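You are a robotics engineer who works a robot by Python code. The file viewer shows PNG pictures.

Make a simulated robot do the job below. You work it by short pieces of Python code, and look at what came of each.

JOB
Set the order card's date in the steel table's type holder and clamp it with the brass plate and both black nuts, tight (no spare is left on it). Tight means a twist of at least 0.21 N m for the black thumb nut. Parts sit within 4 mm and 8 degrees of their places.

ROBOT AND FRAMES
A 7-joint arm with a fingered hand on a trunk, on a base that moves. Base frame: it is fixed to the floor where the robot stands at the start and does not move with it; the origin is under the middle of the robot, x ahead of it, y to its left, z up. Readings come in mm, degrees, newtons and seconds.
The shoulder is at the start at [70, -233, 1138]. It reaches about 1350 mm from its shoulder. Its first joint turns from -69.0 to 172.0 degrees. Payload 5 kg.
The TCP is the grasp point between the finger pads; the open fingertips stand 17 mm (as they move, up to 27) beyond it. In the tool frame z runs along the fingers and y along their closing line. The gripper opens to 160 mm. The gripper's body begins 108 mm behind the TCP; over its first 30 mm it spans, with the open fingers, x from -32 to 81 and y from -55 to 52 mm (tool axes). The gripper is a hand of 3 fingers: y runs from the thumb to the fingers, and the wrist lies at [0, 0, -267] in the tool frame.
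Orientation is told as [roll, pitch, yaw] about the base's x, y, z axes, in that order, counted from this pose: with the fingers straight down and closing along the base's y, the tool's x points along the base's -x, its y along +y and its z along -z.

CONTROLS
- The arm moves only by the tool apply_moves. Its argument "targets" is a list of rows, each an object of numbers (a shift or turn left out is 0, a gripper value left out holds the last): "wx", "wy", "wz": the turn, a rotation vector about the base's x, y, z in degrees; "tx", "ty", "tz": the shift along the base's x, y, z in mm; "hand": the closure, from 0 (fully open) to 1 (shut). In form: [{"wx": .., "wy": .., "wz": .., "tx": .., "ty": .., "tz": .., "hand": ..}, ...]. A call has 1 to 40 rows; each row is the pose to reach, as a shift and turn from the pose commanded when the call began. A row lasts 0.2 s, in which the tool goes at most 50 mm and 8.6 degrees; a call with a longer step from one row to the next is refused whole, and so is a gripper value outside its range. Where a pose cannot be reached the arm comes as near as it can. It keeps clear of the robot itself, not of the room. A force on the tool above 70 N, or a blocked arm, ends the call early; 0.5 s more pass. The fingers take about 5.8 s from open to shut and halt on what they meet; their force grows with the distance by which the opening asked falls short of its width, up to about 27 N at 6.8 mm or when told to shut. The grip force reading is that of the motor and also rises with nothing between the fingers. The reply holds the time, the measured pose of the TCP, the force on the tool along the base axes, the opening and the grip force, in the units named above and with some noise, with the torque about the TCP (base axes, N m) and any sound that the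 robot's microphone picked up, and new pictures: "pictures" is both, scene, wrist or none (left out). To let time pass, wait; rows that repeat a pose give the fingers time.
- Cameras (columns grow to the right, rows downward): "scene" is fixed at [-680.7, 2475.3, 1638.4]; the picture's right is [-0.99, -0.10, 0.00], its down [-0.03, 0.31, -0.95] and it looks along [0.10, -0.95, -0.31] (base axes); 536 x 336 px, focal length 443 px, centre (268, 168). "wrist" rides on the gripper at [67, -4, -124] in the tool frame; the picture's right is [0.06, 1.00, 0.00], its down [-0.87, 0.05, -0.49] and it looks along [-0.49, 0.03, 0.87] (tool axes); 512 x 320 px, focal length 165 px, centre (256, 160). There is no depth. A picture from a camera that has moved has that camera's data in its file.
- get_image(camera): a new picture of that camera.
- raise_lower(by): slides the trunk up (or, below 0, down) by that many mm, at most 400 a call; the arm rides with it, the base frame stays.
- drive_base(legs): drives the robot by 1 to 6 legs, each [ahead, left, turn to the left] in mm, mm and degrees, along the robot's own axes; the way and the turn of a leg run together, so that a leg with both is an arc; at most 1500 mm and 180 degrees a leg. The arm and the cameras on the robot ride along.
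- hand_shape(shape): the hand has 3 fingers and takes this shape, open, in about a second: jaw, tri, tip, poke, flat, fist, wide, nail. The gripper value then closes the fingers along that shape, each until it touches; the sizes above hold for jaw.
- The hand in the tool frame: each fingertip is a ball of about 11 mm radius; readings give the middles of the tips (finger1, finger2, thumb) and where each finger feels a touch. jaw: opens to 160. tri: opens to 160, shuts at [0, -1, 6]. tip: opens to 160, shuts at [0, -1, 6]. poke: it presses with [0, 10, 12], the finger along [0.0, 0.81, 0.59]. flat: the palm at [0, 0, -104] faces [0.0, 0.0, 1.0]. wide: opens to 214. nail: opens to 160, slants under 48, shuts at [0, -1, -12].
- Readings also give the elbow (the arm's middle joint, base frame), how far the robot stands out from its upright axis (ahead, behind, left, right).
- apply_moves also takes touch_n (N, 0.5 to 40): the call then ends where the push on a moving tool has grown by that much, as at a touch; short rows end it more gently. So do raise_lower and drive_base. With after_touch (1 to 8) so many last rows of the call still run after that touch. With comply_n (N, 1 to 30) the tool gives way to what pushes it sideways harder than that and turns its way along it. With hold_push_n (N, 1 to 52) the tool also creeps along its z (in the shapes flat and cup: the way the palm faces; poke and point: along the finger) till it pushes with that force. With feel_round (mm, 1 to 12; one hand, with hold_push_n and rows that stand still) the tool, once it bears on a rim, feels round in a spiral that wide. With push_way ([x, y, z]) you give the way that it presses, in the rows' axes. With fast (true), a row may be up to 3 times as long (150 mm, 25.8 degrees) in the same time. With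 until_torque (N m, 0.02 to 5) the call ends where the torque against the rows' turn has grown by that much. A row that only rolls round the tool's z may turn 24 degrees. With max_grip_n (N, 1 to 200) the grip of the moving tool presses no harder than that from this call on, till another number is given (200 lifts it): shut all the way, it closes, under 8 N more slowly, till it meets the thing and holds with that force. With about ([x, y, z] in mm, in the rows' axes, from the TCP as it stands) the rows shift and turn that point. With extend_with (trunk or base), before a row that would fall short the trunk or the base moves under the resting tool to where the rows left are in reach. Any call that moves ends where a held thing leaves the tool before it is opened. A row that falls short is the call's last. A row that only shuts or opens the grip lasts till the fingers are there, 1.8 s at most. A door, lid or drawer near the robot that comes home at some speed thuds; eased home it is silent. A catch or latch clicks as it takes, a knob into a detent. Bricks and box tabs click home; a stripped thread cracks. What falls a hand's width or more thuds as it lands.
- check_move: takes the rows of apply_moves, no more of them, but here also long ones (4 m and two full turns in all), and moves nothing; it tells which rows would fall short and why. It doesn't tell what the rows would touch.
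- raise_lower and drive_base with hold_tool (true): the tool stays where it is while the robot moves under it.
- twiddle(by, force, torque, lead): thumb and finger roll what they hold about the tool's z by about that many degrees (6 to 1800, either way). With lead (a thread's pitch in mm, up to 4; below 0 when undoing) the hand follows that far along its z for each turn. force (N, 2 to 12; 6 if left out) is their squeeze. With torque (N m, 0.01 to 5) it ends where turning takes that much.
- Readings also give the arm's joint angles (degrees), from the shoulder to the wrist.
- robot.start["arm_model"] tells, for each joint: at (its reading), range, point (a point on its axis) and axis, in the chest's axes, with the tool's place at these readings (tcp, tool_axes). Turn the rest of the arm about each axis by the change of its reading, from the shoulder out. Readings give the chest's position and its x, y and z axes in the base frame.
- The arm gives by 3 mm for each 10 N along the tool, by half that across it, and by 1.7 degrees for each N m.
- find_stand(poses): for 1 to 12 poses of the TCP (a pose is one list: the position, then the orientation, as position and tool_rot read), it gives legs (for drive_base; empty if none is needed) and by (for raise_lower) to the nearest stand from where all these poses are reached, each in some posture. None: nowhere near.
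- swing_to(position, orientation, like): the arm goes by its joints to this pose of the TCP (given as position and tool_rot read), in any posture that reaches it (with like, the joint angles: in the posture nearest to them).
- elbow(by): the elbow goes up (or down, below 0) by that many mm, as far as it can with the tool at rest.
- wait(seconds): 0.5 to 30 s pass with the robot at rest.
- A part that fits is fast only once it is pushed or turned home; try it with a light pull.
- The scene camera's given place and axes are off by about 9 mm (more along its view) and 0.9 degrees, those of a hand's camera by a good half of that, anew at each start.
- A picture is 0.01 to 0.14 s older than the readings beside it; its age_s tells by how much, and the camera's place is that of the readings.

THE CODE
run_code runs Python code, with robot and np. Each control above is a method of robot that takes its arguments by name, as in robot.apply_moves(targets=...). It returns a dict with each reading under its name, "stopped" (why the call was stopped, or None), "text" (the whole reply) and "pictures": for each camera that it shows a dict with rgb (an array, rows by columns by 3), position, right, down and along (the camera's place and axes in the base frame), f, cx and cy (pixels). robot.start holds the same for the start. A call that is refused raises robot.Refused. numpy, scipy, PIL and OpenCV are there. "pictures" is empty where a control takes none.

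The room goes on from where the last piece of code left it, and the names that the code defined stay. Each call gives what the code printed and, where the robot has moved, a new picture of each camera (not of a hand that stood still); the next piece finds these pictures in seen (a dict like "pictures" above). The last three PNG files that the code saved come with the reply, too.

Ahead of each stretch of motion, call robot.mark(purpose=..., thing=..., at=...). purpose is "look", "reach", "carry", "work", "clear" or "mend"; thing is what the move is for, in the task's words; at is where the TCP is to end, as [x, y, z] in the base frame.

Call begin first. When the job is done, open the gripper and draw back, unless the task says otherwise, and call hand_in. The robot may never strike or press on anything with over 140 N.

Request:
begin()

```text
The code runs in /workdir/runs/start0.
clock: 0.0
position: [630.2, 292.1, 1141.6]
tool_rot: [0.0, 0.1, 0.0]
force: [0.5, -0.7, -0.4]
wrist_torque: [0.0, 0.01, -0.01]
opening: 159.8
gripper_force: 0.0
shape: jaw
fingertips: [[15.6, 90.4, 7.5], [-14.6, 90.0, 6.8], [0.5, -92.0, 5.5]]
joint angles: [130.4, -7.0, -97.2, 82.1, -83.7, 41.2, 88.8]
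elbow: [491.9, -126.9, 1493.0]
trunk travel left (down, up): [-528.0, 412.0]
robot x, y, heading: [-1.0, 1.2, -0.1]
stands out: [684.0, 280.0, 393.0, 311.0]
chest position: [5.6, -0.5, 1137.4]
chest axes: [[1.0, 0.0, -0.0042], [0.0, 1.0, 0.0004], [0.0042, -0.0004, 1.0]]
at 0 s; pictures: scene, wrist
```

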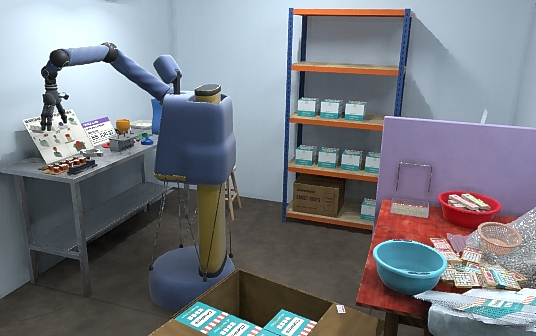

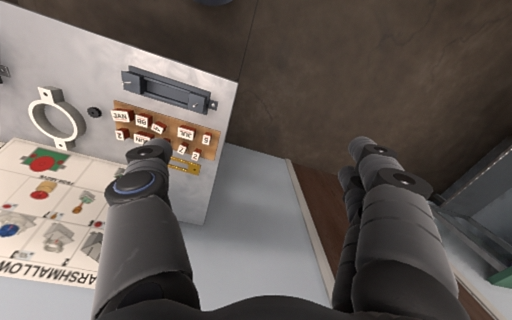

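```python
from PIL import Image
import json
s=robot.start
print({k:v for k,v in s.items() if k not in ('pictures',)})
for k,p in s['pictures'].items():
    print(k,{a:b for a,b in p.items() if a!='rgb'})
def crop(p,box,sc,name):
    im=Image.fromarray(p['rgb']).crop(box); im=im.resize((int(im.width*sc),int(im.height*sc)),Image.BICUBIC); im.save(name)
crop(s['pictures']['scene'],(0,80,180,200),7,'a.png')
crop(s['pictures']['wrist'],(0,30,260,230),5,'b.png')
```

```text
{'stopped': None, 'text': 'clock: 0.0\nposition: [630.2, 292.1, 1141.6]\ntool_rot: [0.0, 0.1, 0.0]\nforce: [0.5, -0.7, -0.4]\nwrist_torque: [0.0, 0.01, -0.01]\nopening: 159.8\ngripper_force: 0.0\nshape: jaw\nfingertips: [[15.6, 90.4, 7.5], [-14.6, 90.0, 6.8], [0.5, -92.0, 5.5]]\njoint angles: [130.4, -7.0, -97.2, 82.1, -83.7, 41.2, 88.8]\nelbow: [491.9, -126.9, 1493.0]\ntrunk travel left (down, up): [-528.0, 412.0]\nrobot x, y, heading: [-1.0, 1.2, -0.1]\nstands out: [684.0, 280.0, 393.0, 311.0]\nchest position: [5.6, -0.5, 1137.4]\nchest axes: [[1.0, 0.0, -0.0042], [0.0, 1.0, 0.0004], [0.0042, -0.0004, 1.0]]', 'clock': 0.0, 'position': [630.2, 292.1, 1141.6], 'tool_rot': [0.0, 0.1, 0.0], 'force': [0.5, -0.7, -0.4], 'wrist_torque': [0.0, 0.01, -0.01], 'opening': 159.8, 'gripper_force': 0.0, 'shape': 'jaw', 'fingertips': [[15.6, 90.4, 7.5], [-14.6, 90.0, 6.8], [0.5, -92.0, 5.5]], 'joint angles': [130.4, -7.0, -97.2, 82.1, -83.7, 41.2, 88.8], 'elbow': [491.9, -126.9, 1493.0], 'trunk travel left (down, up)': [-528.0, 412.0], 'robot x, y, heading': [-1.0, 1.2, -0.1], 'stands out': [684.0, 280.0, 393.0, 311.0], 'chest position': [5.6, -0.5, 1137.4], 'chest axes': [[1.0, 0.0, -0.0042], [0.0, 1.0, 0.0004], [0.0042, -0.0004, 1.0]], 'arm_model': {'at': [130.38, -7.03, -97.18, 82.05, -83.67, 41.18, 88.81], 'range':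 [[-66.0, 170.0], [-23.0, 147.0], [-147.0, 147.0], [2.0, 144.0], [-84.0, 84.0], [-115.0, 115.0], [-172.0, 172.0]], 'point': [[65.2, -144.8, 0.9], [65.2, -232.7, 0.9], [192.2, -212.1, 109.8], [487.9, -126.7, 357.2], [555.7, 293.6, 346.9], [618.3, 292.2, 276.4], [618.7, 292.1, 221.4]], 'axis': [[0.0, -1.0, 0.0004], [0.6511, -0.0003, -0.759], [0.7533, 0.1226, 0.6461], [-0.6576, 0.1244, 0.7431], [0.7476, -0.0147, 0.664], [0.0205, 0.9998, -0.001], [0.0074, -0.0011, -1.0]], 'slides': [False, False, False, False, False, False, False], 'tcp': [620.3, 291.9, 9.7], 'tool_axes': [[-1.0, -0.0002, -0.0074], [-0.0002, 1.0, -0.0011], [0.0074, -0.0011, -1.0]]}}
scene {'position': array([-680.7, 2475.3, 1638.4]), 'right': array([-0.9949, -0.1009,  0.    ]), 'down': array([-0.0315,  0.3109, -0.9499]), 'along': array([ 0.0959, -0.9451, -0.3125]), 'f': 443.0, 'cx': 268.0, 'cy': 168.0, 'age_s': 0.072}
wrist {'position': array([ 563. ,  286.8, 1265.5]), 'right': array([-6.18e-02,  9.98e-01,  7.00e-04]), 'down': array([0.8698, 0.0536, 0.4905]), 'along': array([ 0.4894,  0.0309, -0.8715]), 'f': 165.3, 'cx': 256.0, 'cy': 160.0, 'age_s': 0.023}
at 0 s; pictures: a.png, b.png
```

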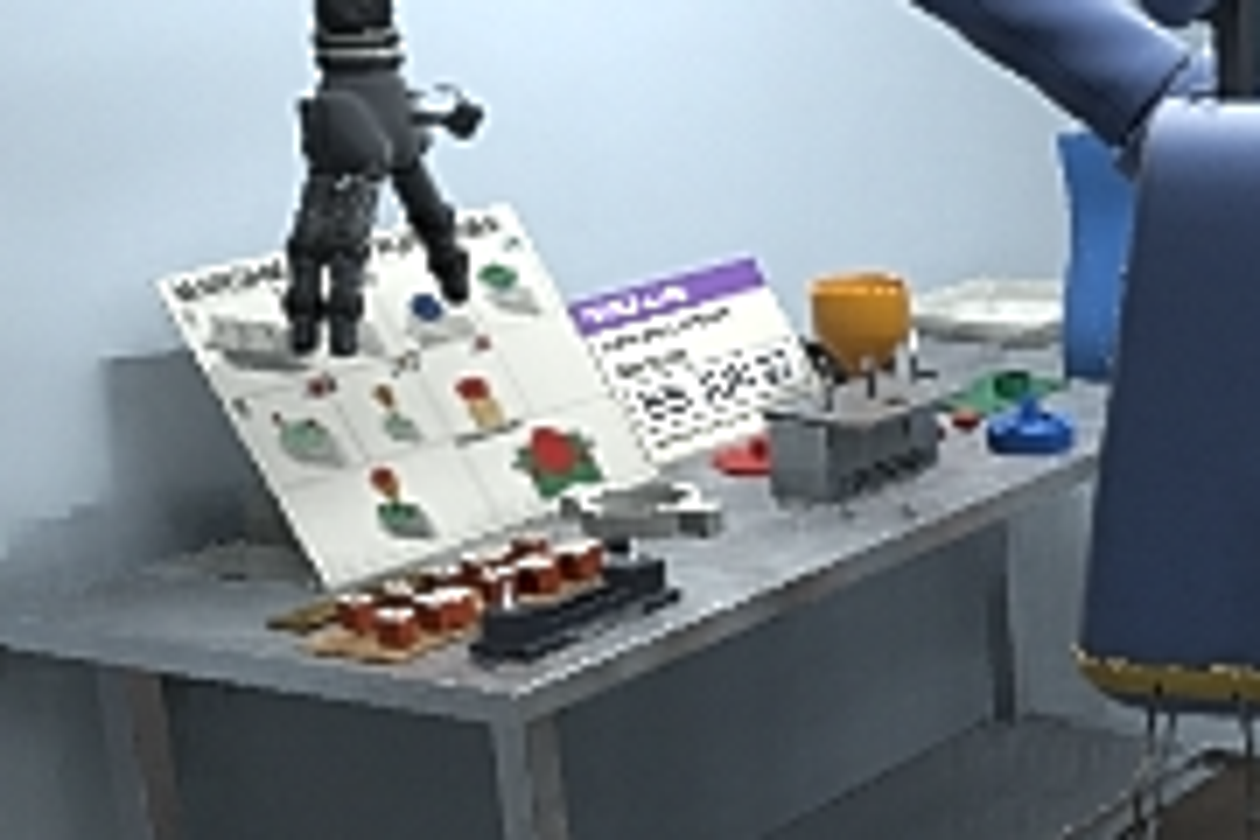

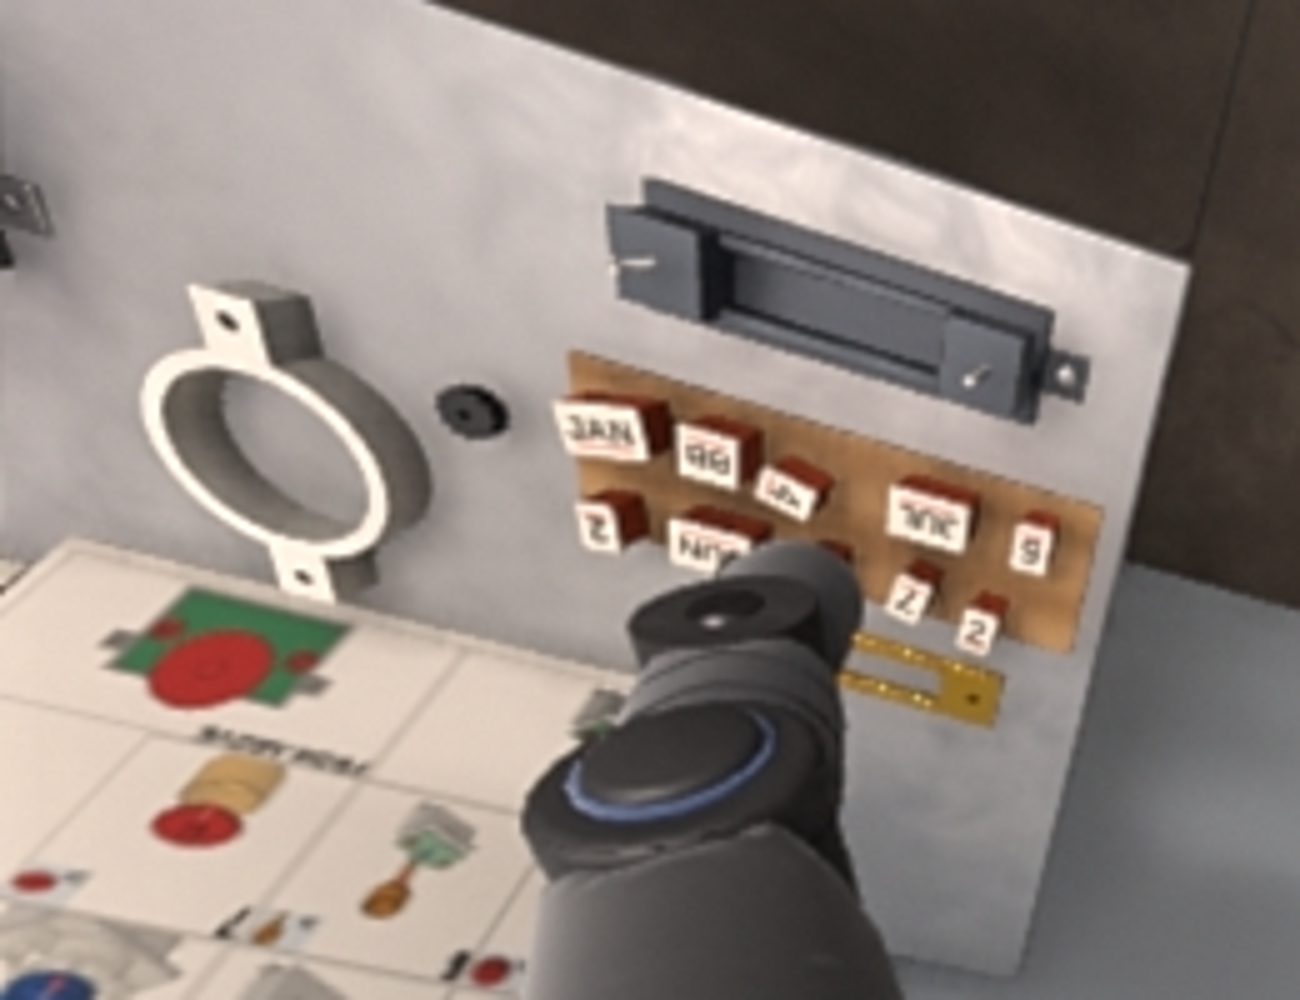

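```python
import cv2
from scipy.spatial.transform import Rotation as Rot
def ray(p,u,v):
    d=np.array(p['along'])+np.array(p['right'])*(u-p['cx'])/p['f']+np.array(p['down'])*(v-p['cy'])/p['f']
    return np.array(p['position'],float),d/np.linalg.norm(d)
def onz(p,u,v,z):
    o,d=ray(p,u,v); return o+d*(z-o[2])/d[2]
def proj(p,X):
    d=np.array(X,float)-p['position']; z=d@p['along']
    return np.stack([p['cx']+p['f']*(d@p['right'])/z,p['cy']+p['f']*(d@p['down'])/z],-1)
def tri(obs):
    A=np.zeros((3,3));b=np.zeros(3)
    for p,u,v in obs:
        o,d=ray(p,u,v);M=np.eye(3)-np.outer(d,d);A+=M;b+=M@o
    X=np.linalg.solve(A,b)
    return X.round(1),[ (proj(p,X)-[u,v]).round(1).tolist() for p,u,v in obs]
S0=s['pictures']['scene'];W0=s['pictures']['wrist']
print(tri([(S0,515/7,80+697/7),(W0,1190/5,30+265/5)]))
print(tri([(S0,330/7,80+592/7),(W0,720/5,30+700/5)]))
print(tri([(S0,662/7,80+478/7),(W0,72/5,30+537/5)]))
print(tri([(S0,618/7,80+547/7),(W0,472/5,30+410/5)]))
ims=[robot.get_image(camera='scene')['pictures']['scene']['rgb'].astype(float) for i in range(12)]
Sm=dict(S0);Sm['rgb']=np.mean(ims,0).astype(np.uint8)
crop(Sm,(70,105,170,165),12,'a.png')
```

```text
(array([618.9, 253.8, 802.4]), [[3.9, -0.4], [3.9, 7.7]])
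(array([952.8, -78.6, 767.5]), [[7.7, 0.6], [7.2, 10.2]])
(array([ 795.9, -364.1,  819.2]), [[3.4, -2.0], [14.2, 5.1]])
(array([ 711.9, -113. ,  821.8]), [[4.0, -1.5], [10.6, 7.5]])
at 0 s; pictures: a.png
```

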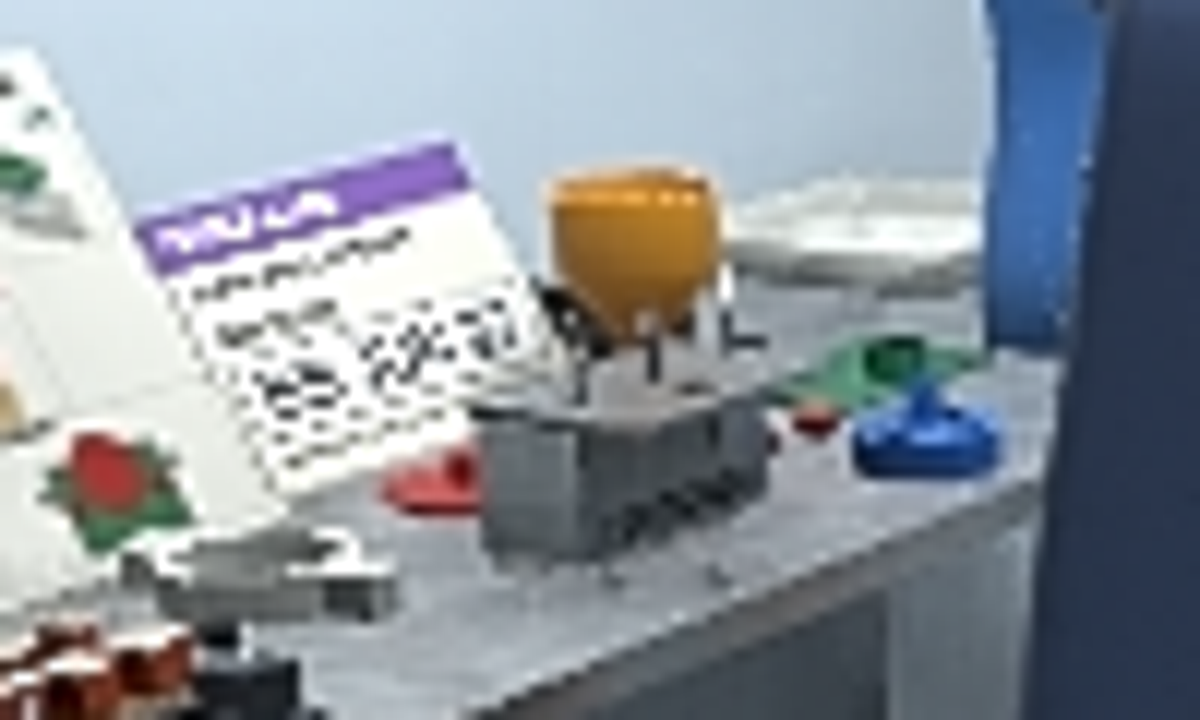

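```python
def topview(p,z,x0,x1,y0,y1,res,name=None,grid=50):
    xs=np.arange(x1,x0,-res);ys=np.arange(y1,y0,-res)
    Y,X=np.meshgrid(ys,xs)
    P=np.stack([X,Y,np.full_like(X,z)],-1)
    uv=proj(p,P).astype(np.float32)
    im=cv2.remap(p['rgb'],uv[...,0]-0.5,uv[...,1]-0.5,cv2.INTER_CUBIC)
    if grid:
        for x in np.arange(np.ceil(x0/grid)*grid,x1,grid):
            r=int((x1-x)/res);cv2.line(im,(0,r),(12,r),(0,255,0),1);cv2.putText(im,str(int(x)),(14,r+4),0,0.4,(0,255,0),1)
            for y in np.arange(np.ceil(y0/grid)*grid,y1,grid):
                cv2.circle(im,(int((y1-y)/res),r),1,(0,255,0),-1)
        for y in np.arange(np.ceil(y0/grid)*grid,y1,grid):
            c=int((y1-y)/res);cv2.line(im,(c,0),(c,12),(0,255,0),1);cv2.putText(im,str(int(y)),(c-10,24),0,0.4,(0,255,0),1)
    if name: Image.fromarray(im).save(name)
    return im
def avg(cam='wrist',n=8):
    ps=[robot.get_image(camera=cam)['pictures'][cam] for i in range(n)]
    p=dict(ps[-1]);p['rgb']=np.mean([q['rgb'] for q in ps],0).round().astype(np.uint8)
    for k in ('position','right','down','along'): p[k]=np.mean([q[k] for q in ps],0)
    return p
W0=avg()
topview(W0,830,450,1150,-600,350,0.8,'a.png')
print({a:b for a,b in W0.items() if a!='rgb'})
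for z in (800,850):
  for uv in [(93,146),(118,138),(117,152),(73.5,179.5),(88,158),(166,144)]:
    print(z,uv,onz(S0,*uv,z).round())
```

```text
{'position': array([ 563. ,  286.8, 1265.5]), 'right': array([-6.18e-02,  9.98e-01,  7.00e-04]), 'down': array([0.8698, 0.0536, 0.4905]), 'along': array([ 0.4894,  0.0309, -0.8715]), 'f': 165.3, 'cx': 256.0, 'cy': 160.0, 'age_s': 0.023}
800 (93, 146) [ 869. -434.  800.]
800 (118, 138) [ 789. -673.  800.]
800 (117, 152) [ 634. -303.  800.]
800 (73.5, 179.5) [642. 255. 800.]
800 (88, 158) [ 762. -149.  800.]
800 (166, 144) [ 369. -540.  800.]
850 (93, 146) [ 777. -260.  850.]
850 (118, 138) [ 701. -485.  850.]
850 (117, 152) [ 555. -137.  850.]
850 (73.5, 179.5) [563. 388. 850.]
850 (88, 158) [676.   7. 850.]
850 (166, 144) [ 306. -360.  850.]
at 0 s; pictures: a.png
```

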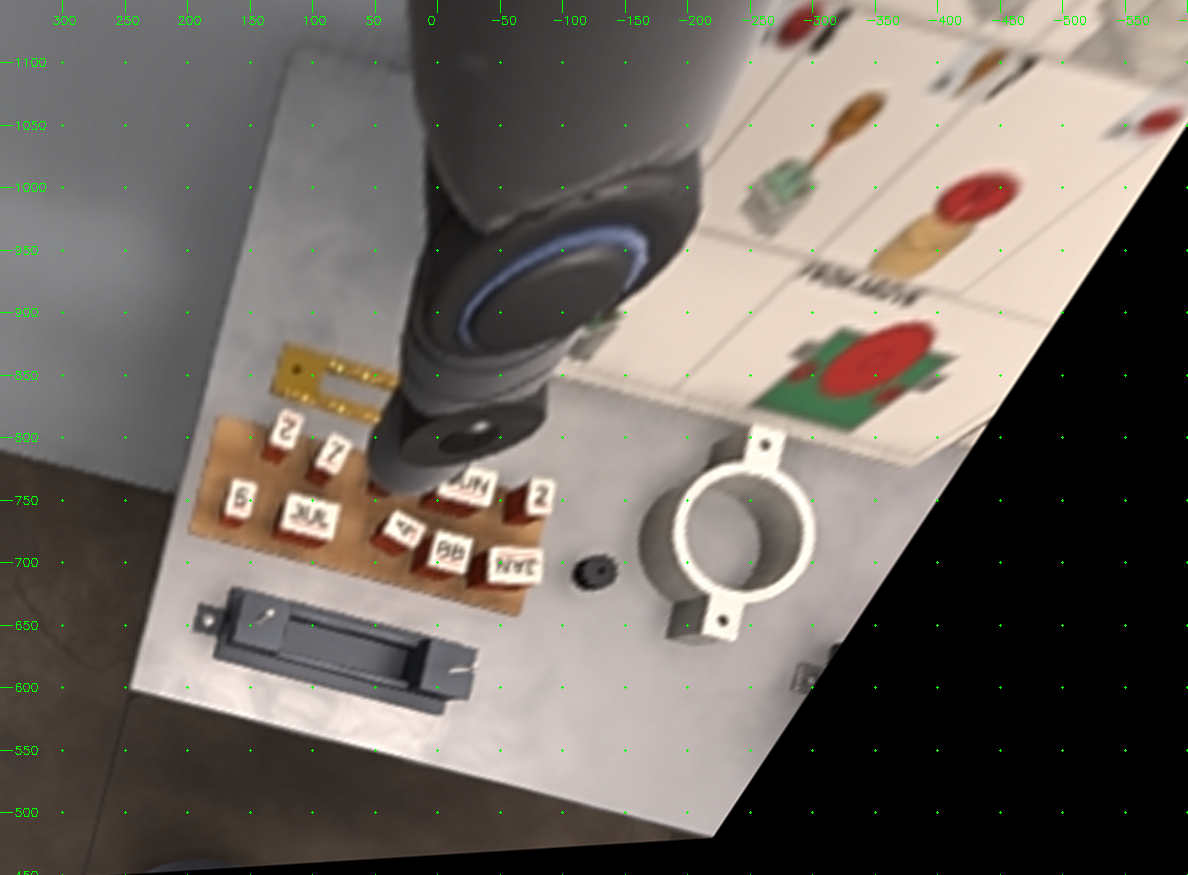

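```python
R0=np.diag([-1.,1,-1])
def RM(rpy): return Rot.from_euler('xyz',rpy,degrees=True).as_matrix()@R0
last=robot.start
def rd():
    return robot.get_image(camera='scene')
print(rd().keys())
def rows_to(way,start=None,step=40,astep=7.5,hand=None,hand0=None):
    # way: list of (pos, rpy); returns rows relative to start
    p0=np.array(start[0],float);Q0=RM(start[1])
    rows=[];pp=p0;Qp=Q0
    for w in way:
        pos,rpy=w[0],w[1]; st=w[2] if len(w)>2 else step
        pos=np.array(pos,float);Q=RM(rpy)
        rv=Rot.from_matrix(Q@Qp.T).as_rotvec()
        n=int(max(1,np.ceil(np.linalg.norm(pos-pp)/st),np.ceil(np.degrees(np.linalg.norm(rv))/astep)))
        for i in range(1,n+1):
            t=i/n;P=pp+(pos-pp)*t;QQ=Rot.from_rotvec(rv*t).as_matrix()@Qp
            w_=np.degrees(Rot.from_matrix(QQ@Q0.T).as_rotvec());d=P-p0
            rows.append(dict(tx=float(d[0]),ty=float(d[1]),tz=float(d[2]),wx=float(w_[0]),wy=float(w_[1]),wz=float(w_[2])))
        pp=pos;Qp=Q
    if hand is not None:
        for r in rows: r['hand']=float(hand)
    return rows
def show(r,full=False):
    if full: print(r['text']);return
    print({k:r.get(k) for k in ('stopped','clock','position','tool_rot','force','wrist_torque','opening','gripper_force','fingertips','joint angles')})
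def go(way,step=40,hand=None,full=False,**kw):
    global last
    rows=rows_to(way,(last['position'],last['tool_rot']),step=step,hand=hand)
    last=robot.apply_moves(targets=rows,**kw);show(last,full);return last
print(robot.check_move(targets=rows_to([([640,60,1070],[0,0,-14]),([640,-400,1070],[0,0,-20])],(last['position'],last['tool_rot'])))['text'])
robot.mark(purpose='look',thing='order card',at=[640,-400,1070])
go([([640,60,1070],[0,0,-14])],full=True)
W1=avg()
topview(W1,830,500,950,-300,300,0.5,'a.png')
```

```text
dict_keys(['stopped', 'text', 'taken', 'pictures'])
every row is in reach
fingertips at the last pose, as now bent (base frame): [[655.0, -311.0, 1064.0], [683.0, -321.0, 1064.0], [607.0, -487.0, 1066.0]]
clock: 2.6
position: [637.0, 58.4, 1074.0]
tool_rot: [0.1, -0.3, -13.7]
force: [0.0, -0.2, 0.6]
wrist_torque: [0.0, -0.02, -0.01]
opening: 159.9
gripper_force: 0.1
shape: jaw
fingertips: [[15.2, 89.7, 5.6], [-15.3, 90.1, 6.3], [0.5, -92.0, 5.5]]
joint angles: [134.8, 15.0, -110.2, 109.1, -68.1, 37.8, 107.5]
elbow: [473.0, -344.0, 1517.8]
joints allow a turn about the tool's z of: [60.0, -290.0]
trunk travel left (down, up): [-528.0, 412.0]
robot x, y, heading: [-1.0, 1.2, -0.1]
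stands out: [690.0, 280.0, 280.0, 428.0]
chest position: [4.0, -2.7, 1139.0]
chest axes: [[1.0, -0.0001, -0.0041], [0.0001, 1.0, 0.002], [0.0041, -0.002, 1.0]]
at 3 s; pictures: scene, wrist, a.png
```

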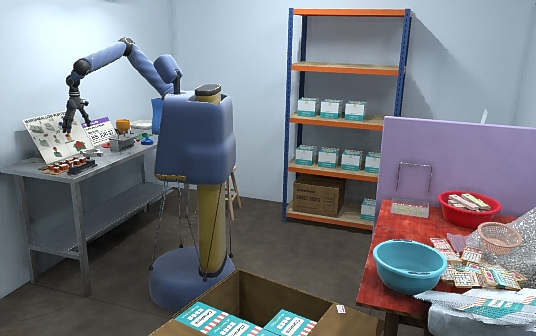

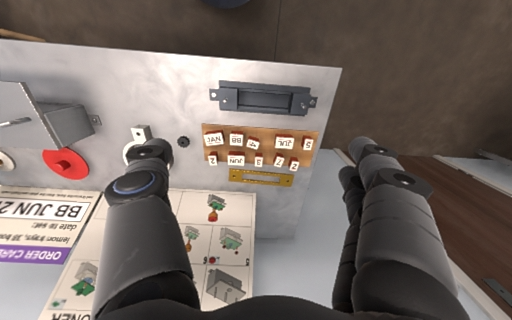

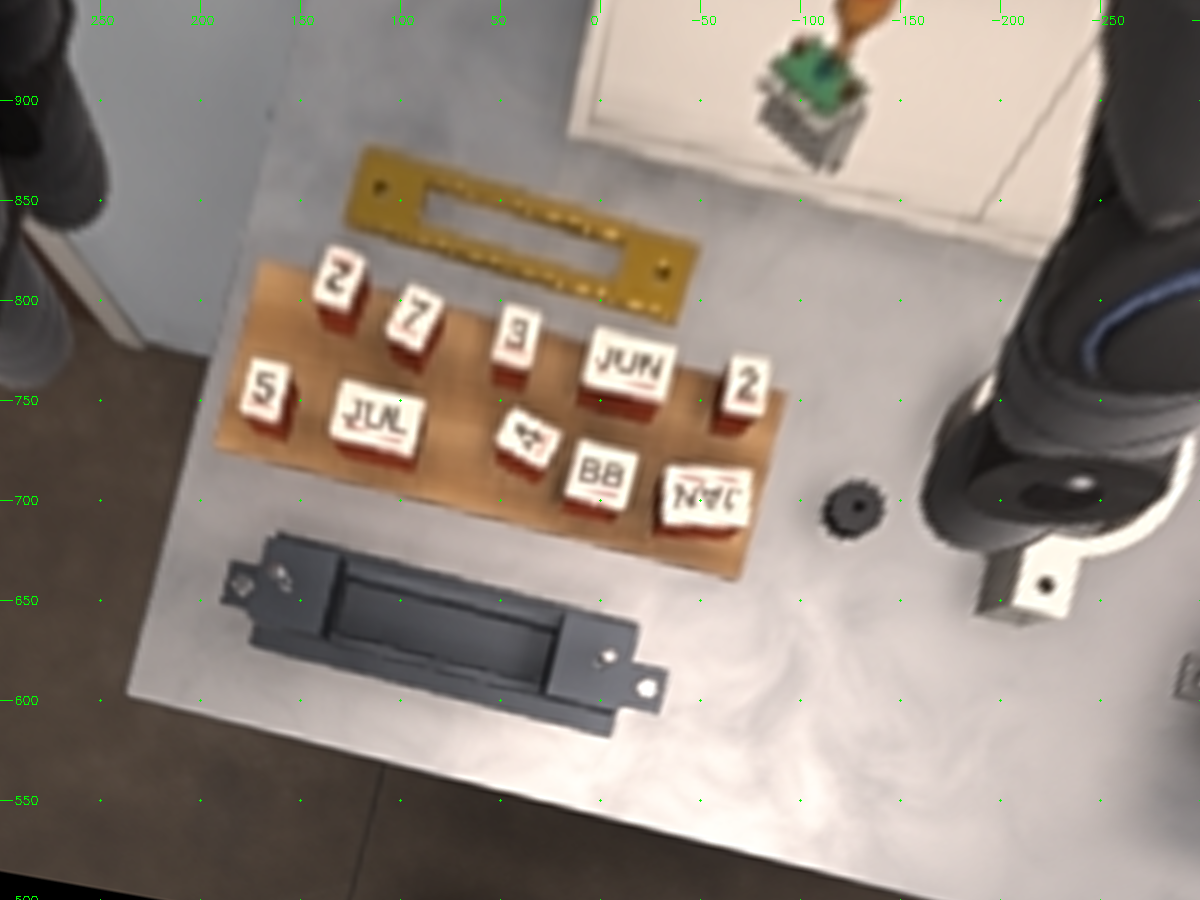

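```python
def cropr(p,box,sc,name,rot=180):
    im=Image.fromarray(p['rgb']).crop(box); im=im.resize((int(im.width*sc),int(im.height*sc)),Image.BICUBIC).rotate(rot,expand=True); im.save(name)
cropr(W1,(0,40,200,320),4,'a.png')
crop(W1,(170,60,350,200),7,'b.png')
print(tri([(W0,472/5,30+410/5),(W1,183,142)]))
print(tri([(W0,972/5,30+698/5),(W1,286.5,180.5)]))
print(tri([(W0,1190/5,30+265/5),(W1,342,67)]))
```

```text
(array([ 693.4, -128.3,  828. ]), [[-0.0, 0.8], [-0.1, -0.9]])
(array([861.4, 107.8, 819.1]), [[-0.0, 0.1], [0.0, -0.1]])
(array([601.5, 244.4, 811.1]), [[-0.0, 0.4], [0.0, -0.5]])
at 3 s; pictures: a.png, b.png
```

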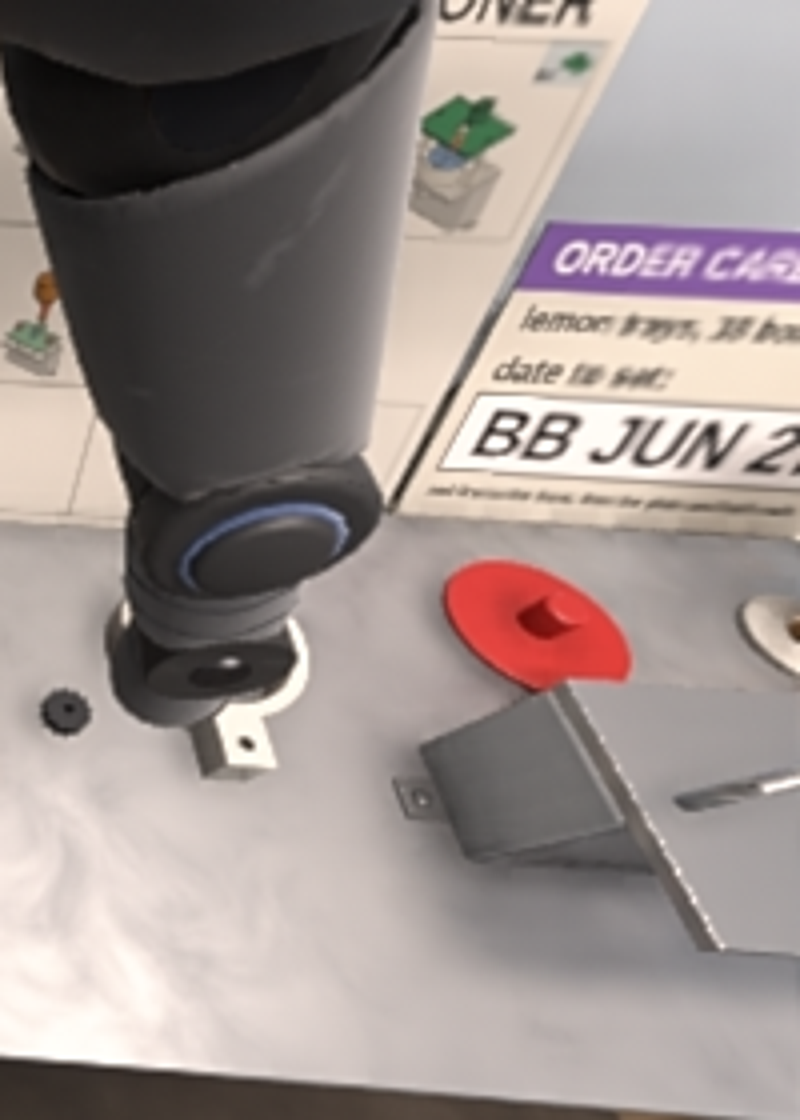

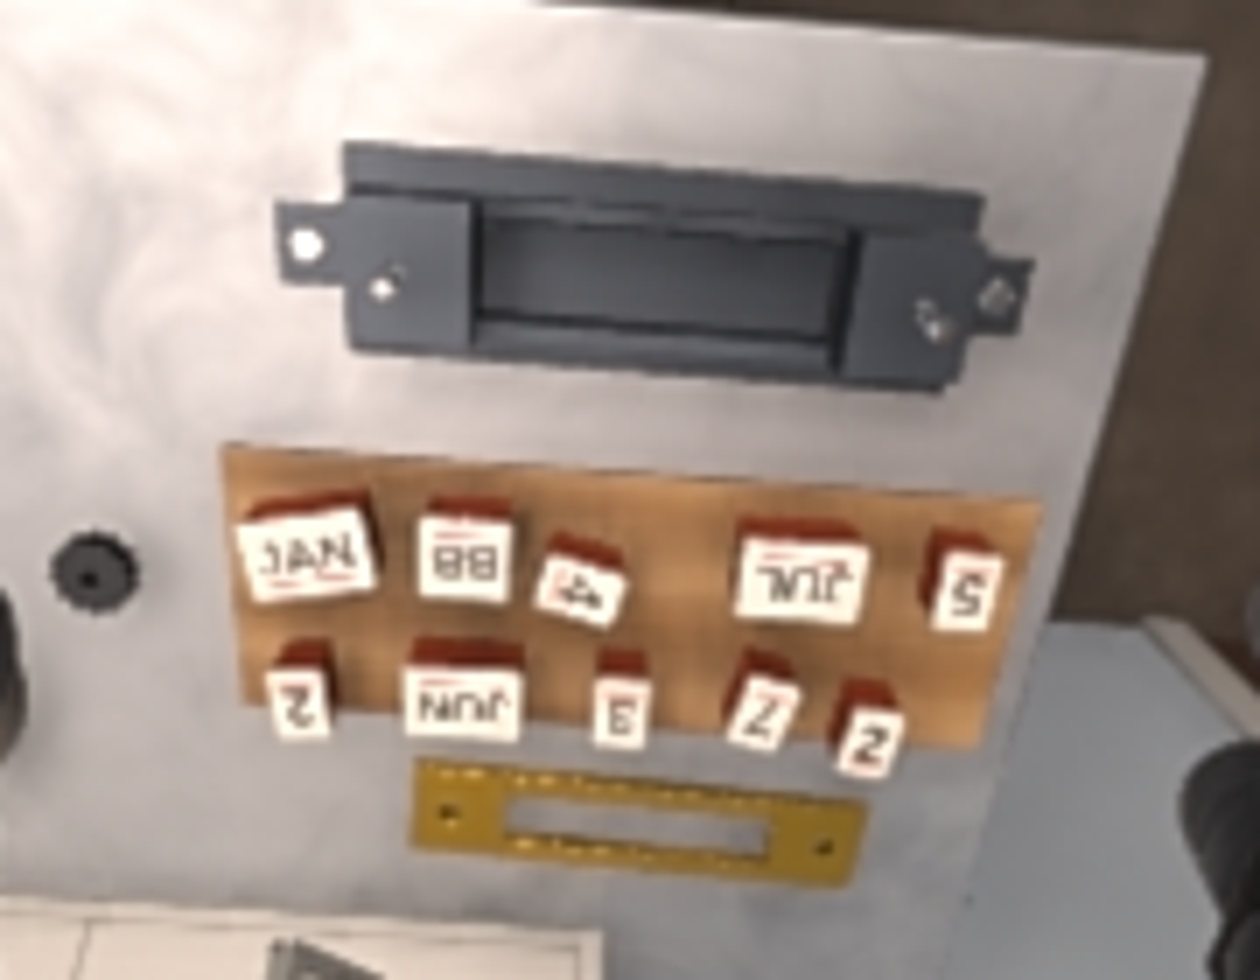

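```python
robot.mark(purpose='look',thing='order card and second black nut',at=[590,-380,1080])
go([([590,-380,1080],[0,0,-14])],full=True)
W2=avg()
topview(W2,815,300,1000,-1100,100,1,'a.png')
cropr(W2,(150,150,370,310),6,'b.png')
```

```text
clock: 5.6
position: [590.3, -378.3, 1078.2]
tool_rot: [-0.2, 0.2, -14.2]
force: [-0.1, -0.3, 0.3]
wrist_torque: [-0.02, 0.01, 0.0]
opening: 159.9
gripper_force: 0.0
shape: jaw
fingertips: [[15.2, 89.7, 5.6], [-15.3, 90.1, 6.3], [0.5, -92.0, 5.5]]
joint angles: [153.9, 51.6, -134.9, 120.9, -81.5, 35.0, 70.9]
elbow: [257.5, -656.0, 1459.4]
joints allow a turn about the tool's z of: [100.0, -240.0]
trunk travel left (down, up): [-528.0, 412.0]
robot x, y, heading: [-1.0, 1.2, -0.1]
stands out: [656.0, 280.0, 280.0, 762.0]
chest position: [3.1, -4.5, 1136.9]
chest axes: [[1.0, 0.0, -0.0032], [0.0, 1.0, 0.0044], [0.0032, -0.0044, 1.0]]
at 6 s; pictures: scene, wrist, a.png, b.png
```

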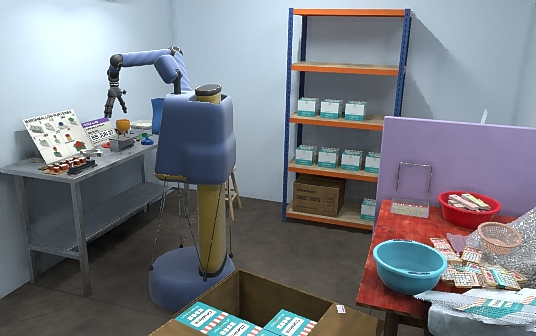

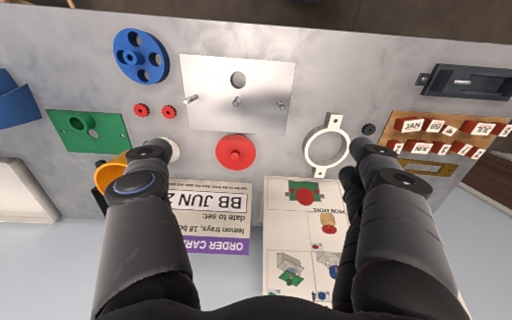

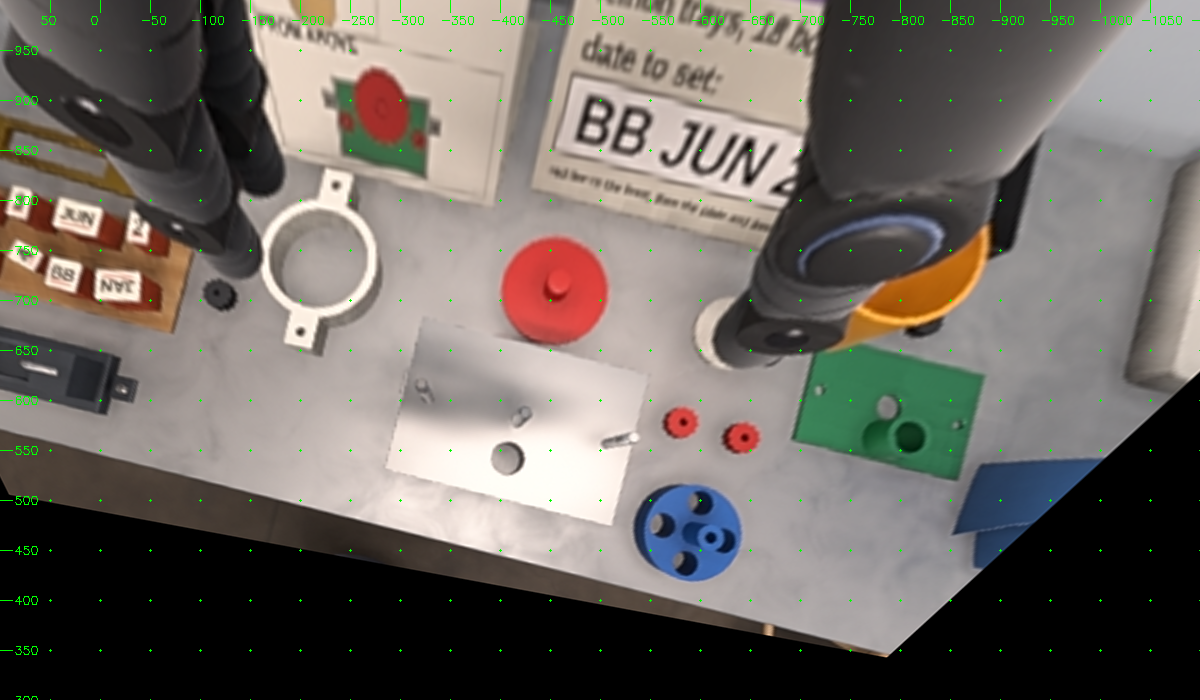

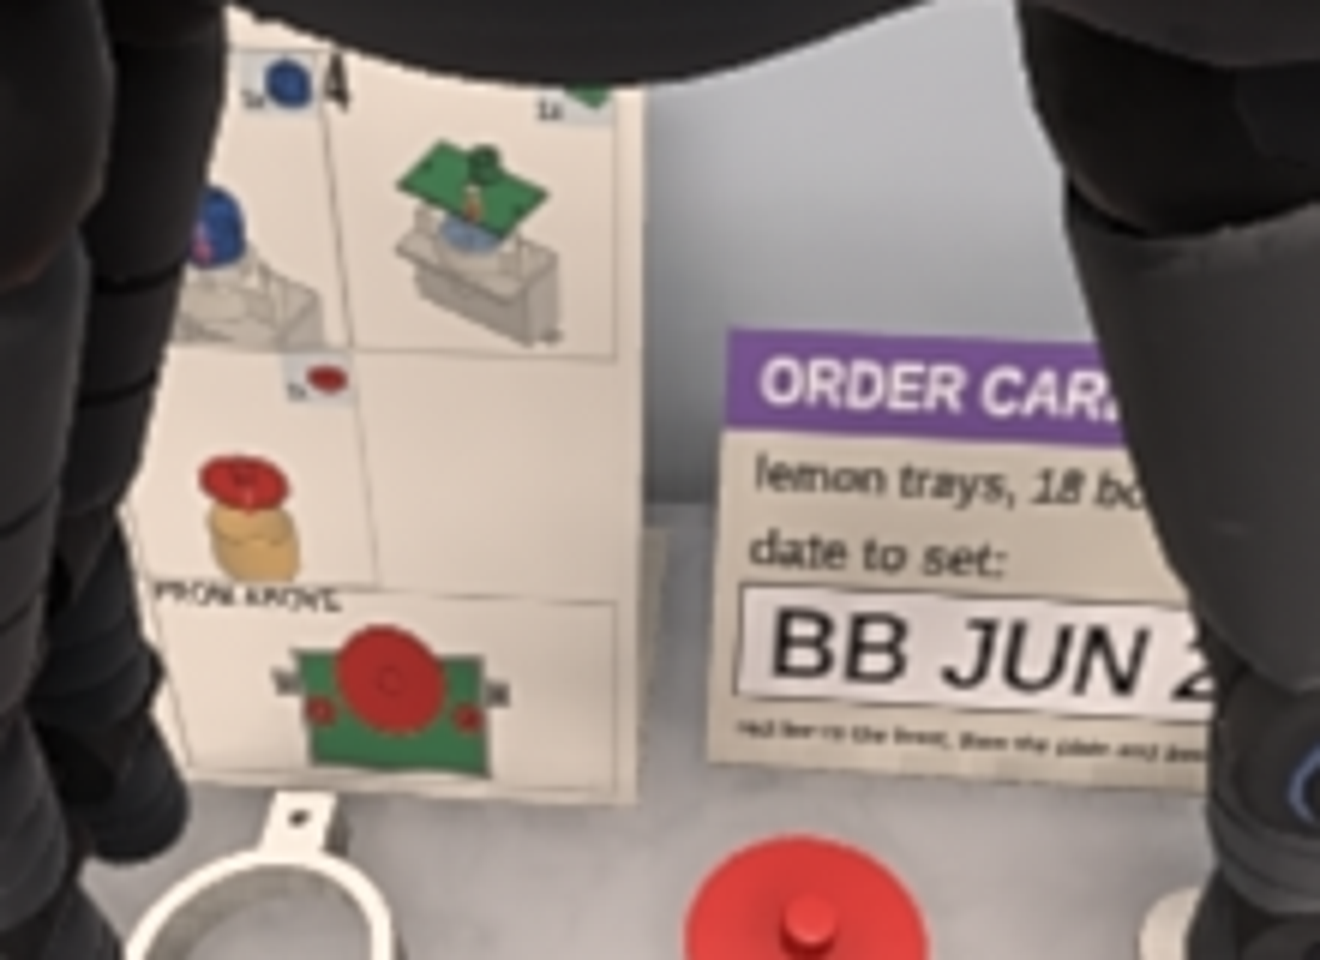

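```python
robot.mark(purpose='look',thing='order card and second black nut',at=[550,-620,1060])
go([([550,-620,1060],[0,0,-22])],full=True)
W3=avg()
topview(W3,815,300,1000,-1200,-300,0.8,'a.png')
cropr(W3,(150,90,370,280),6,'b.png')
```

```text
clock: 7.3
position: [574.3, -466.5, 1074.1]
tool_rot: [-0.1, 0.1, -17.3]
force: [-1.0, -0.2, 0.1]
wrist_torque: [0.0, 0.0, 0.01]
opening: 159.9
gripper_force: 0.0
shape: jaw
fingertips: [[15.2, 89.7, 5.6], [-15.3, 90.1, 6.3], [0.5, -92.0, 5.5]]
joint angles: [162.1, 56.2, -146.1, 119.2, -83.7, 33.3, 63.4]
elbow: [201.8, -687.8, 1440.1]
out of reach, approached as far as the arm can: row 3 (row 3: joint 3, 5 at its end (1 is at the shoulder); short by 16.0 mm and 0.0 degrees)
joints allow a turn about the tool's z of: [110.0, -230.0]
trunk travel left (down, up): [-528.0, 412.0]
robot x, y, heading: [-1.0, 1.2, -0.1]
stands out: [639.0, 280.0, 280.0, 797.0]
chest position: [4.0, -5.6, 1136.7]
chest axes: [[1.0, -0.0001, -0.0027], [0.0001, 1.0, 0.0051], [0.0027, -0.0051, 1.0]]
at 7 s; pictures: scene, wrist, a.png, b.png
```

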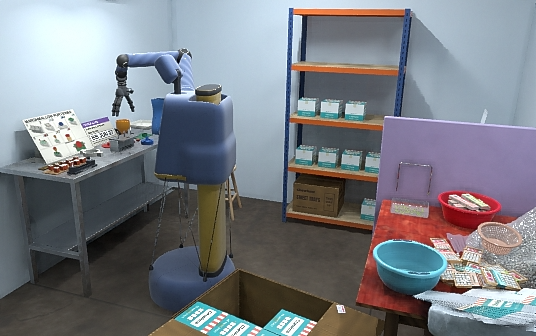

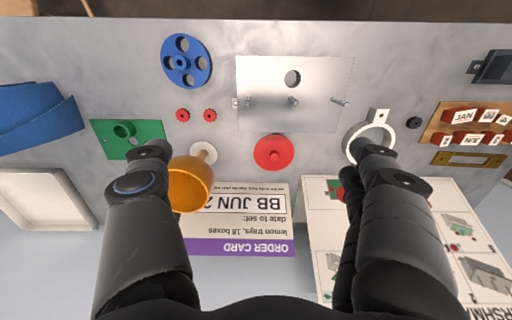

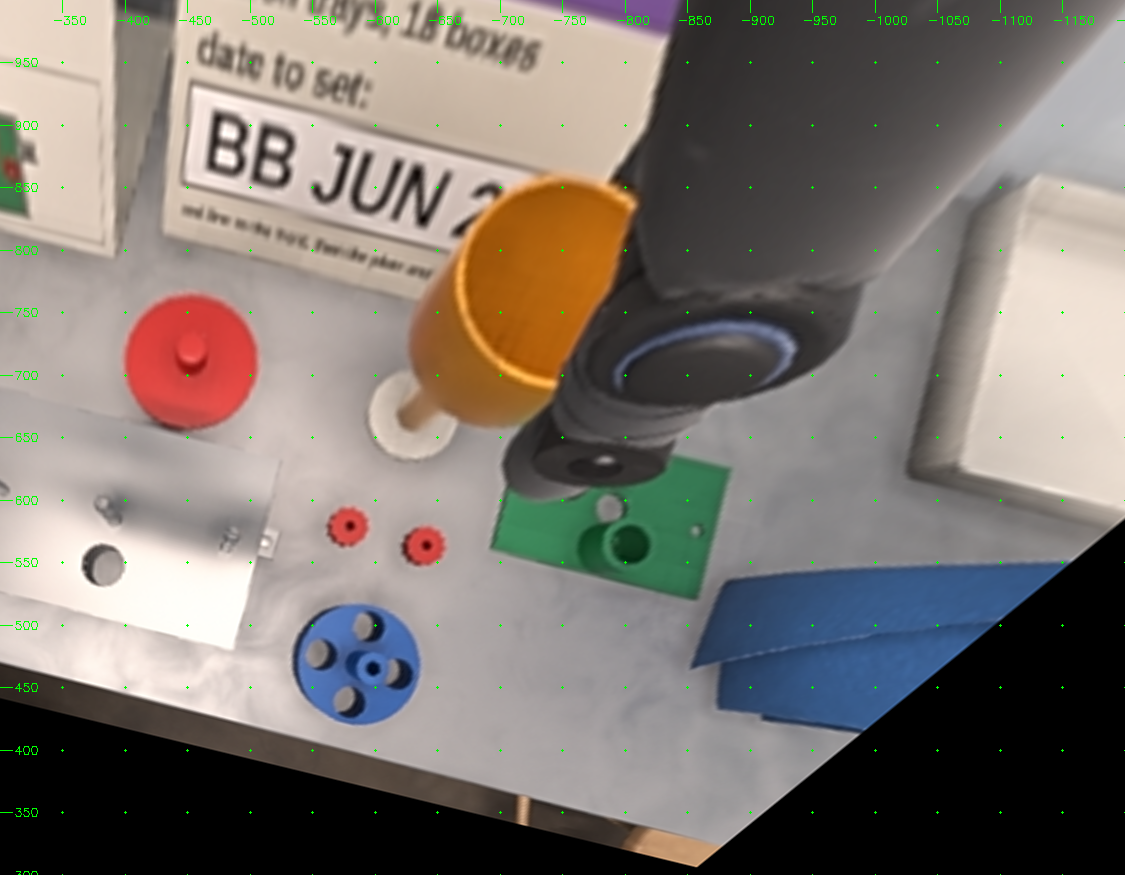

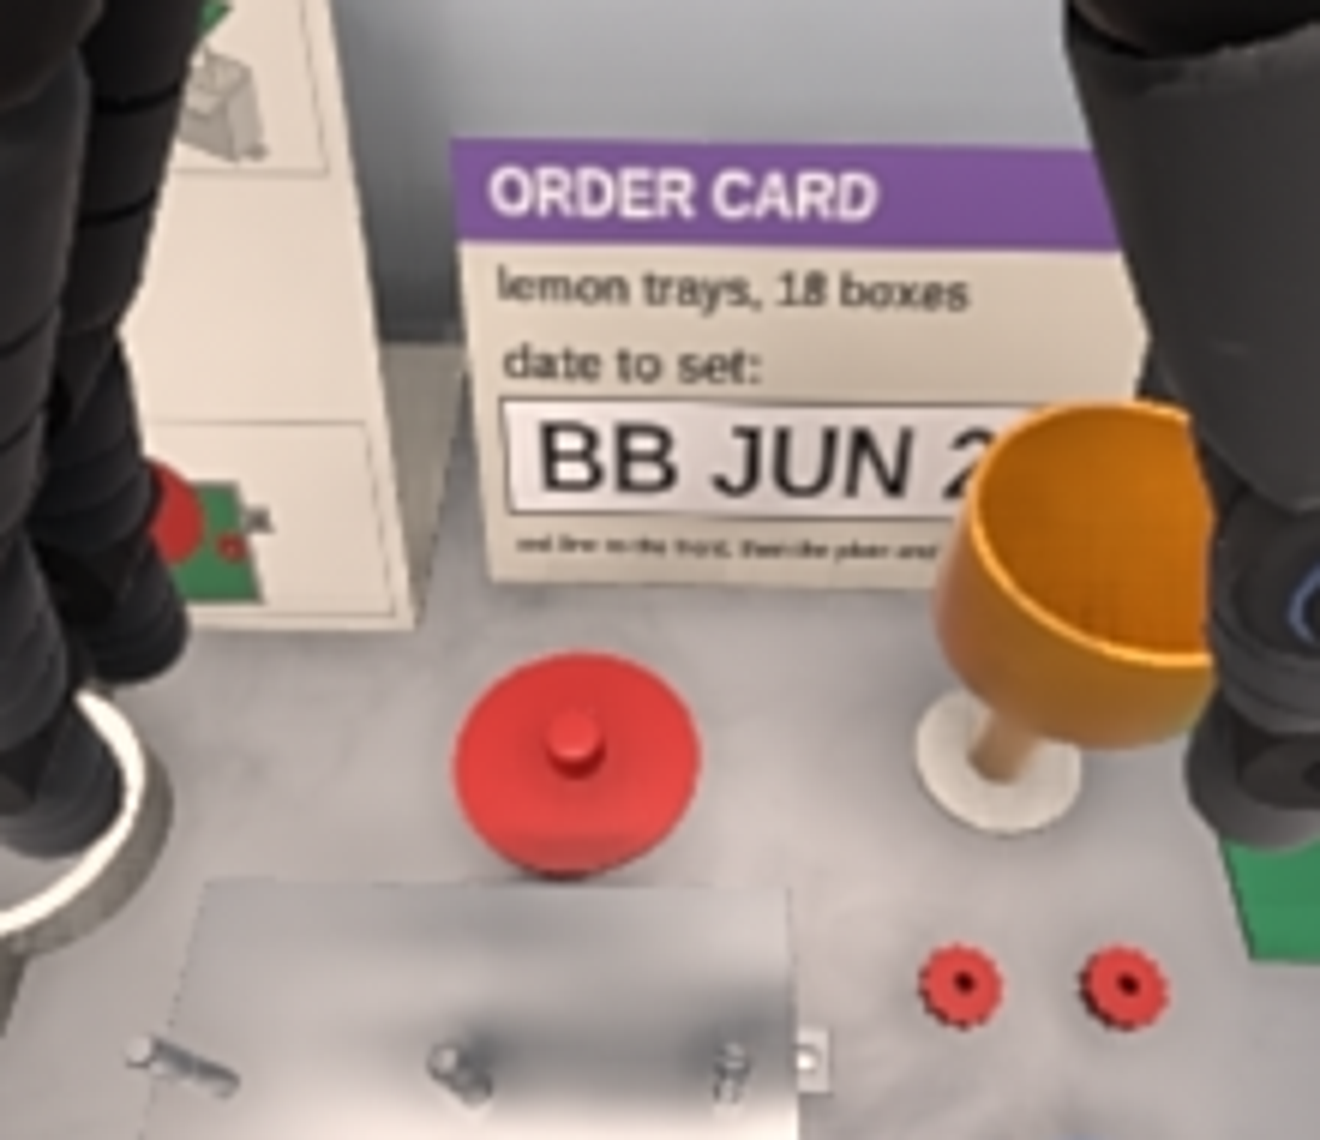

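```python
crop(W2,(70,130,150,230),10,'a.png')
def uvr(x,y,box,sc): return box[2]-x/sc, box[3]-y/sc
print('2 bottom left',tri([(W2,*uvr(1175,692,(150,150,370,310),6)),(W3,*uvr(943,497,(150,90,370,280),6)),(W1,*uvr(745,472,(0,40,200,320),4))]))
print('nut',tri([(W0,472/5,30+410/5),(W1,183,142),(W2,368.5,129.5),(W3,414,122.5)]))
st=(last['position'],last['tool_rot'])
for way in ([([640,-350,1070],[0,0,-48]),([700,-20,960],[0,0,-104]),([700,0,850],[0,0,-104])],):
    print(robot.check_move(targets=rows_to(way,st))['text'])
for yaw in (-14,-60,-104):
    print(yaw,robot.find_stand(poses=[[675,-825,830,0,0,yaw]])['text'])
```

```text
2 bottom left (array([ 773.3, -633. ,  863.2]), [[-0.1, -1.0], [0.1, -0.5], [-0.3, 1.5]])
nut (array([ 696.2, -129.1,  828.3]), [[0.0, 1.9], [-0.0, 0.2], [0.1, -1.0], [-0.0, -1.4]])
would fall short: row 13, 14, 15, 16, 17 (row 13: joint 5, 7 at its end (1 is at the shoulder); short by 27.0 mm and 4.0 degrees; another posture of the arm reaches the last pose; with extend_with the robot looks for a place from which the rows are in reach)
fingertips at the last pose, as now bent (base frame): [[794.0, -8.0, 839.0], [787.0, -37.0, 839.0], [613.0, 21.0, 840.0]]
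-14 legs: []
by: 0.0
-60 legs: []
by: 0.0
-104 legs: []
by: 0.0
at 7 s; pictures: scene, wrist, a.png
```

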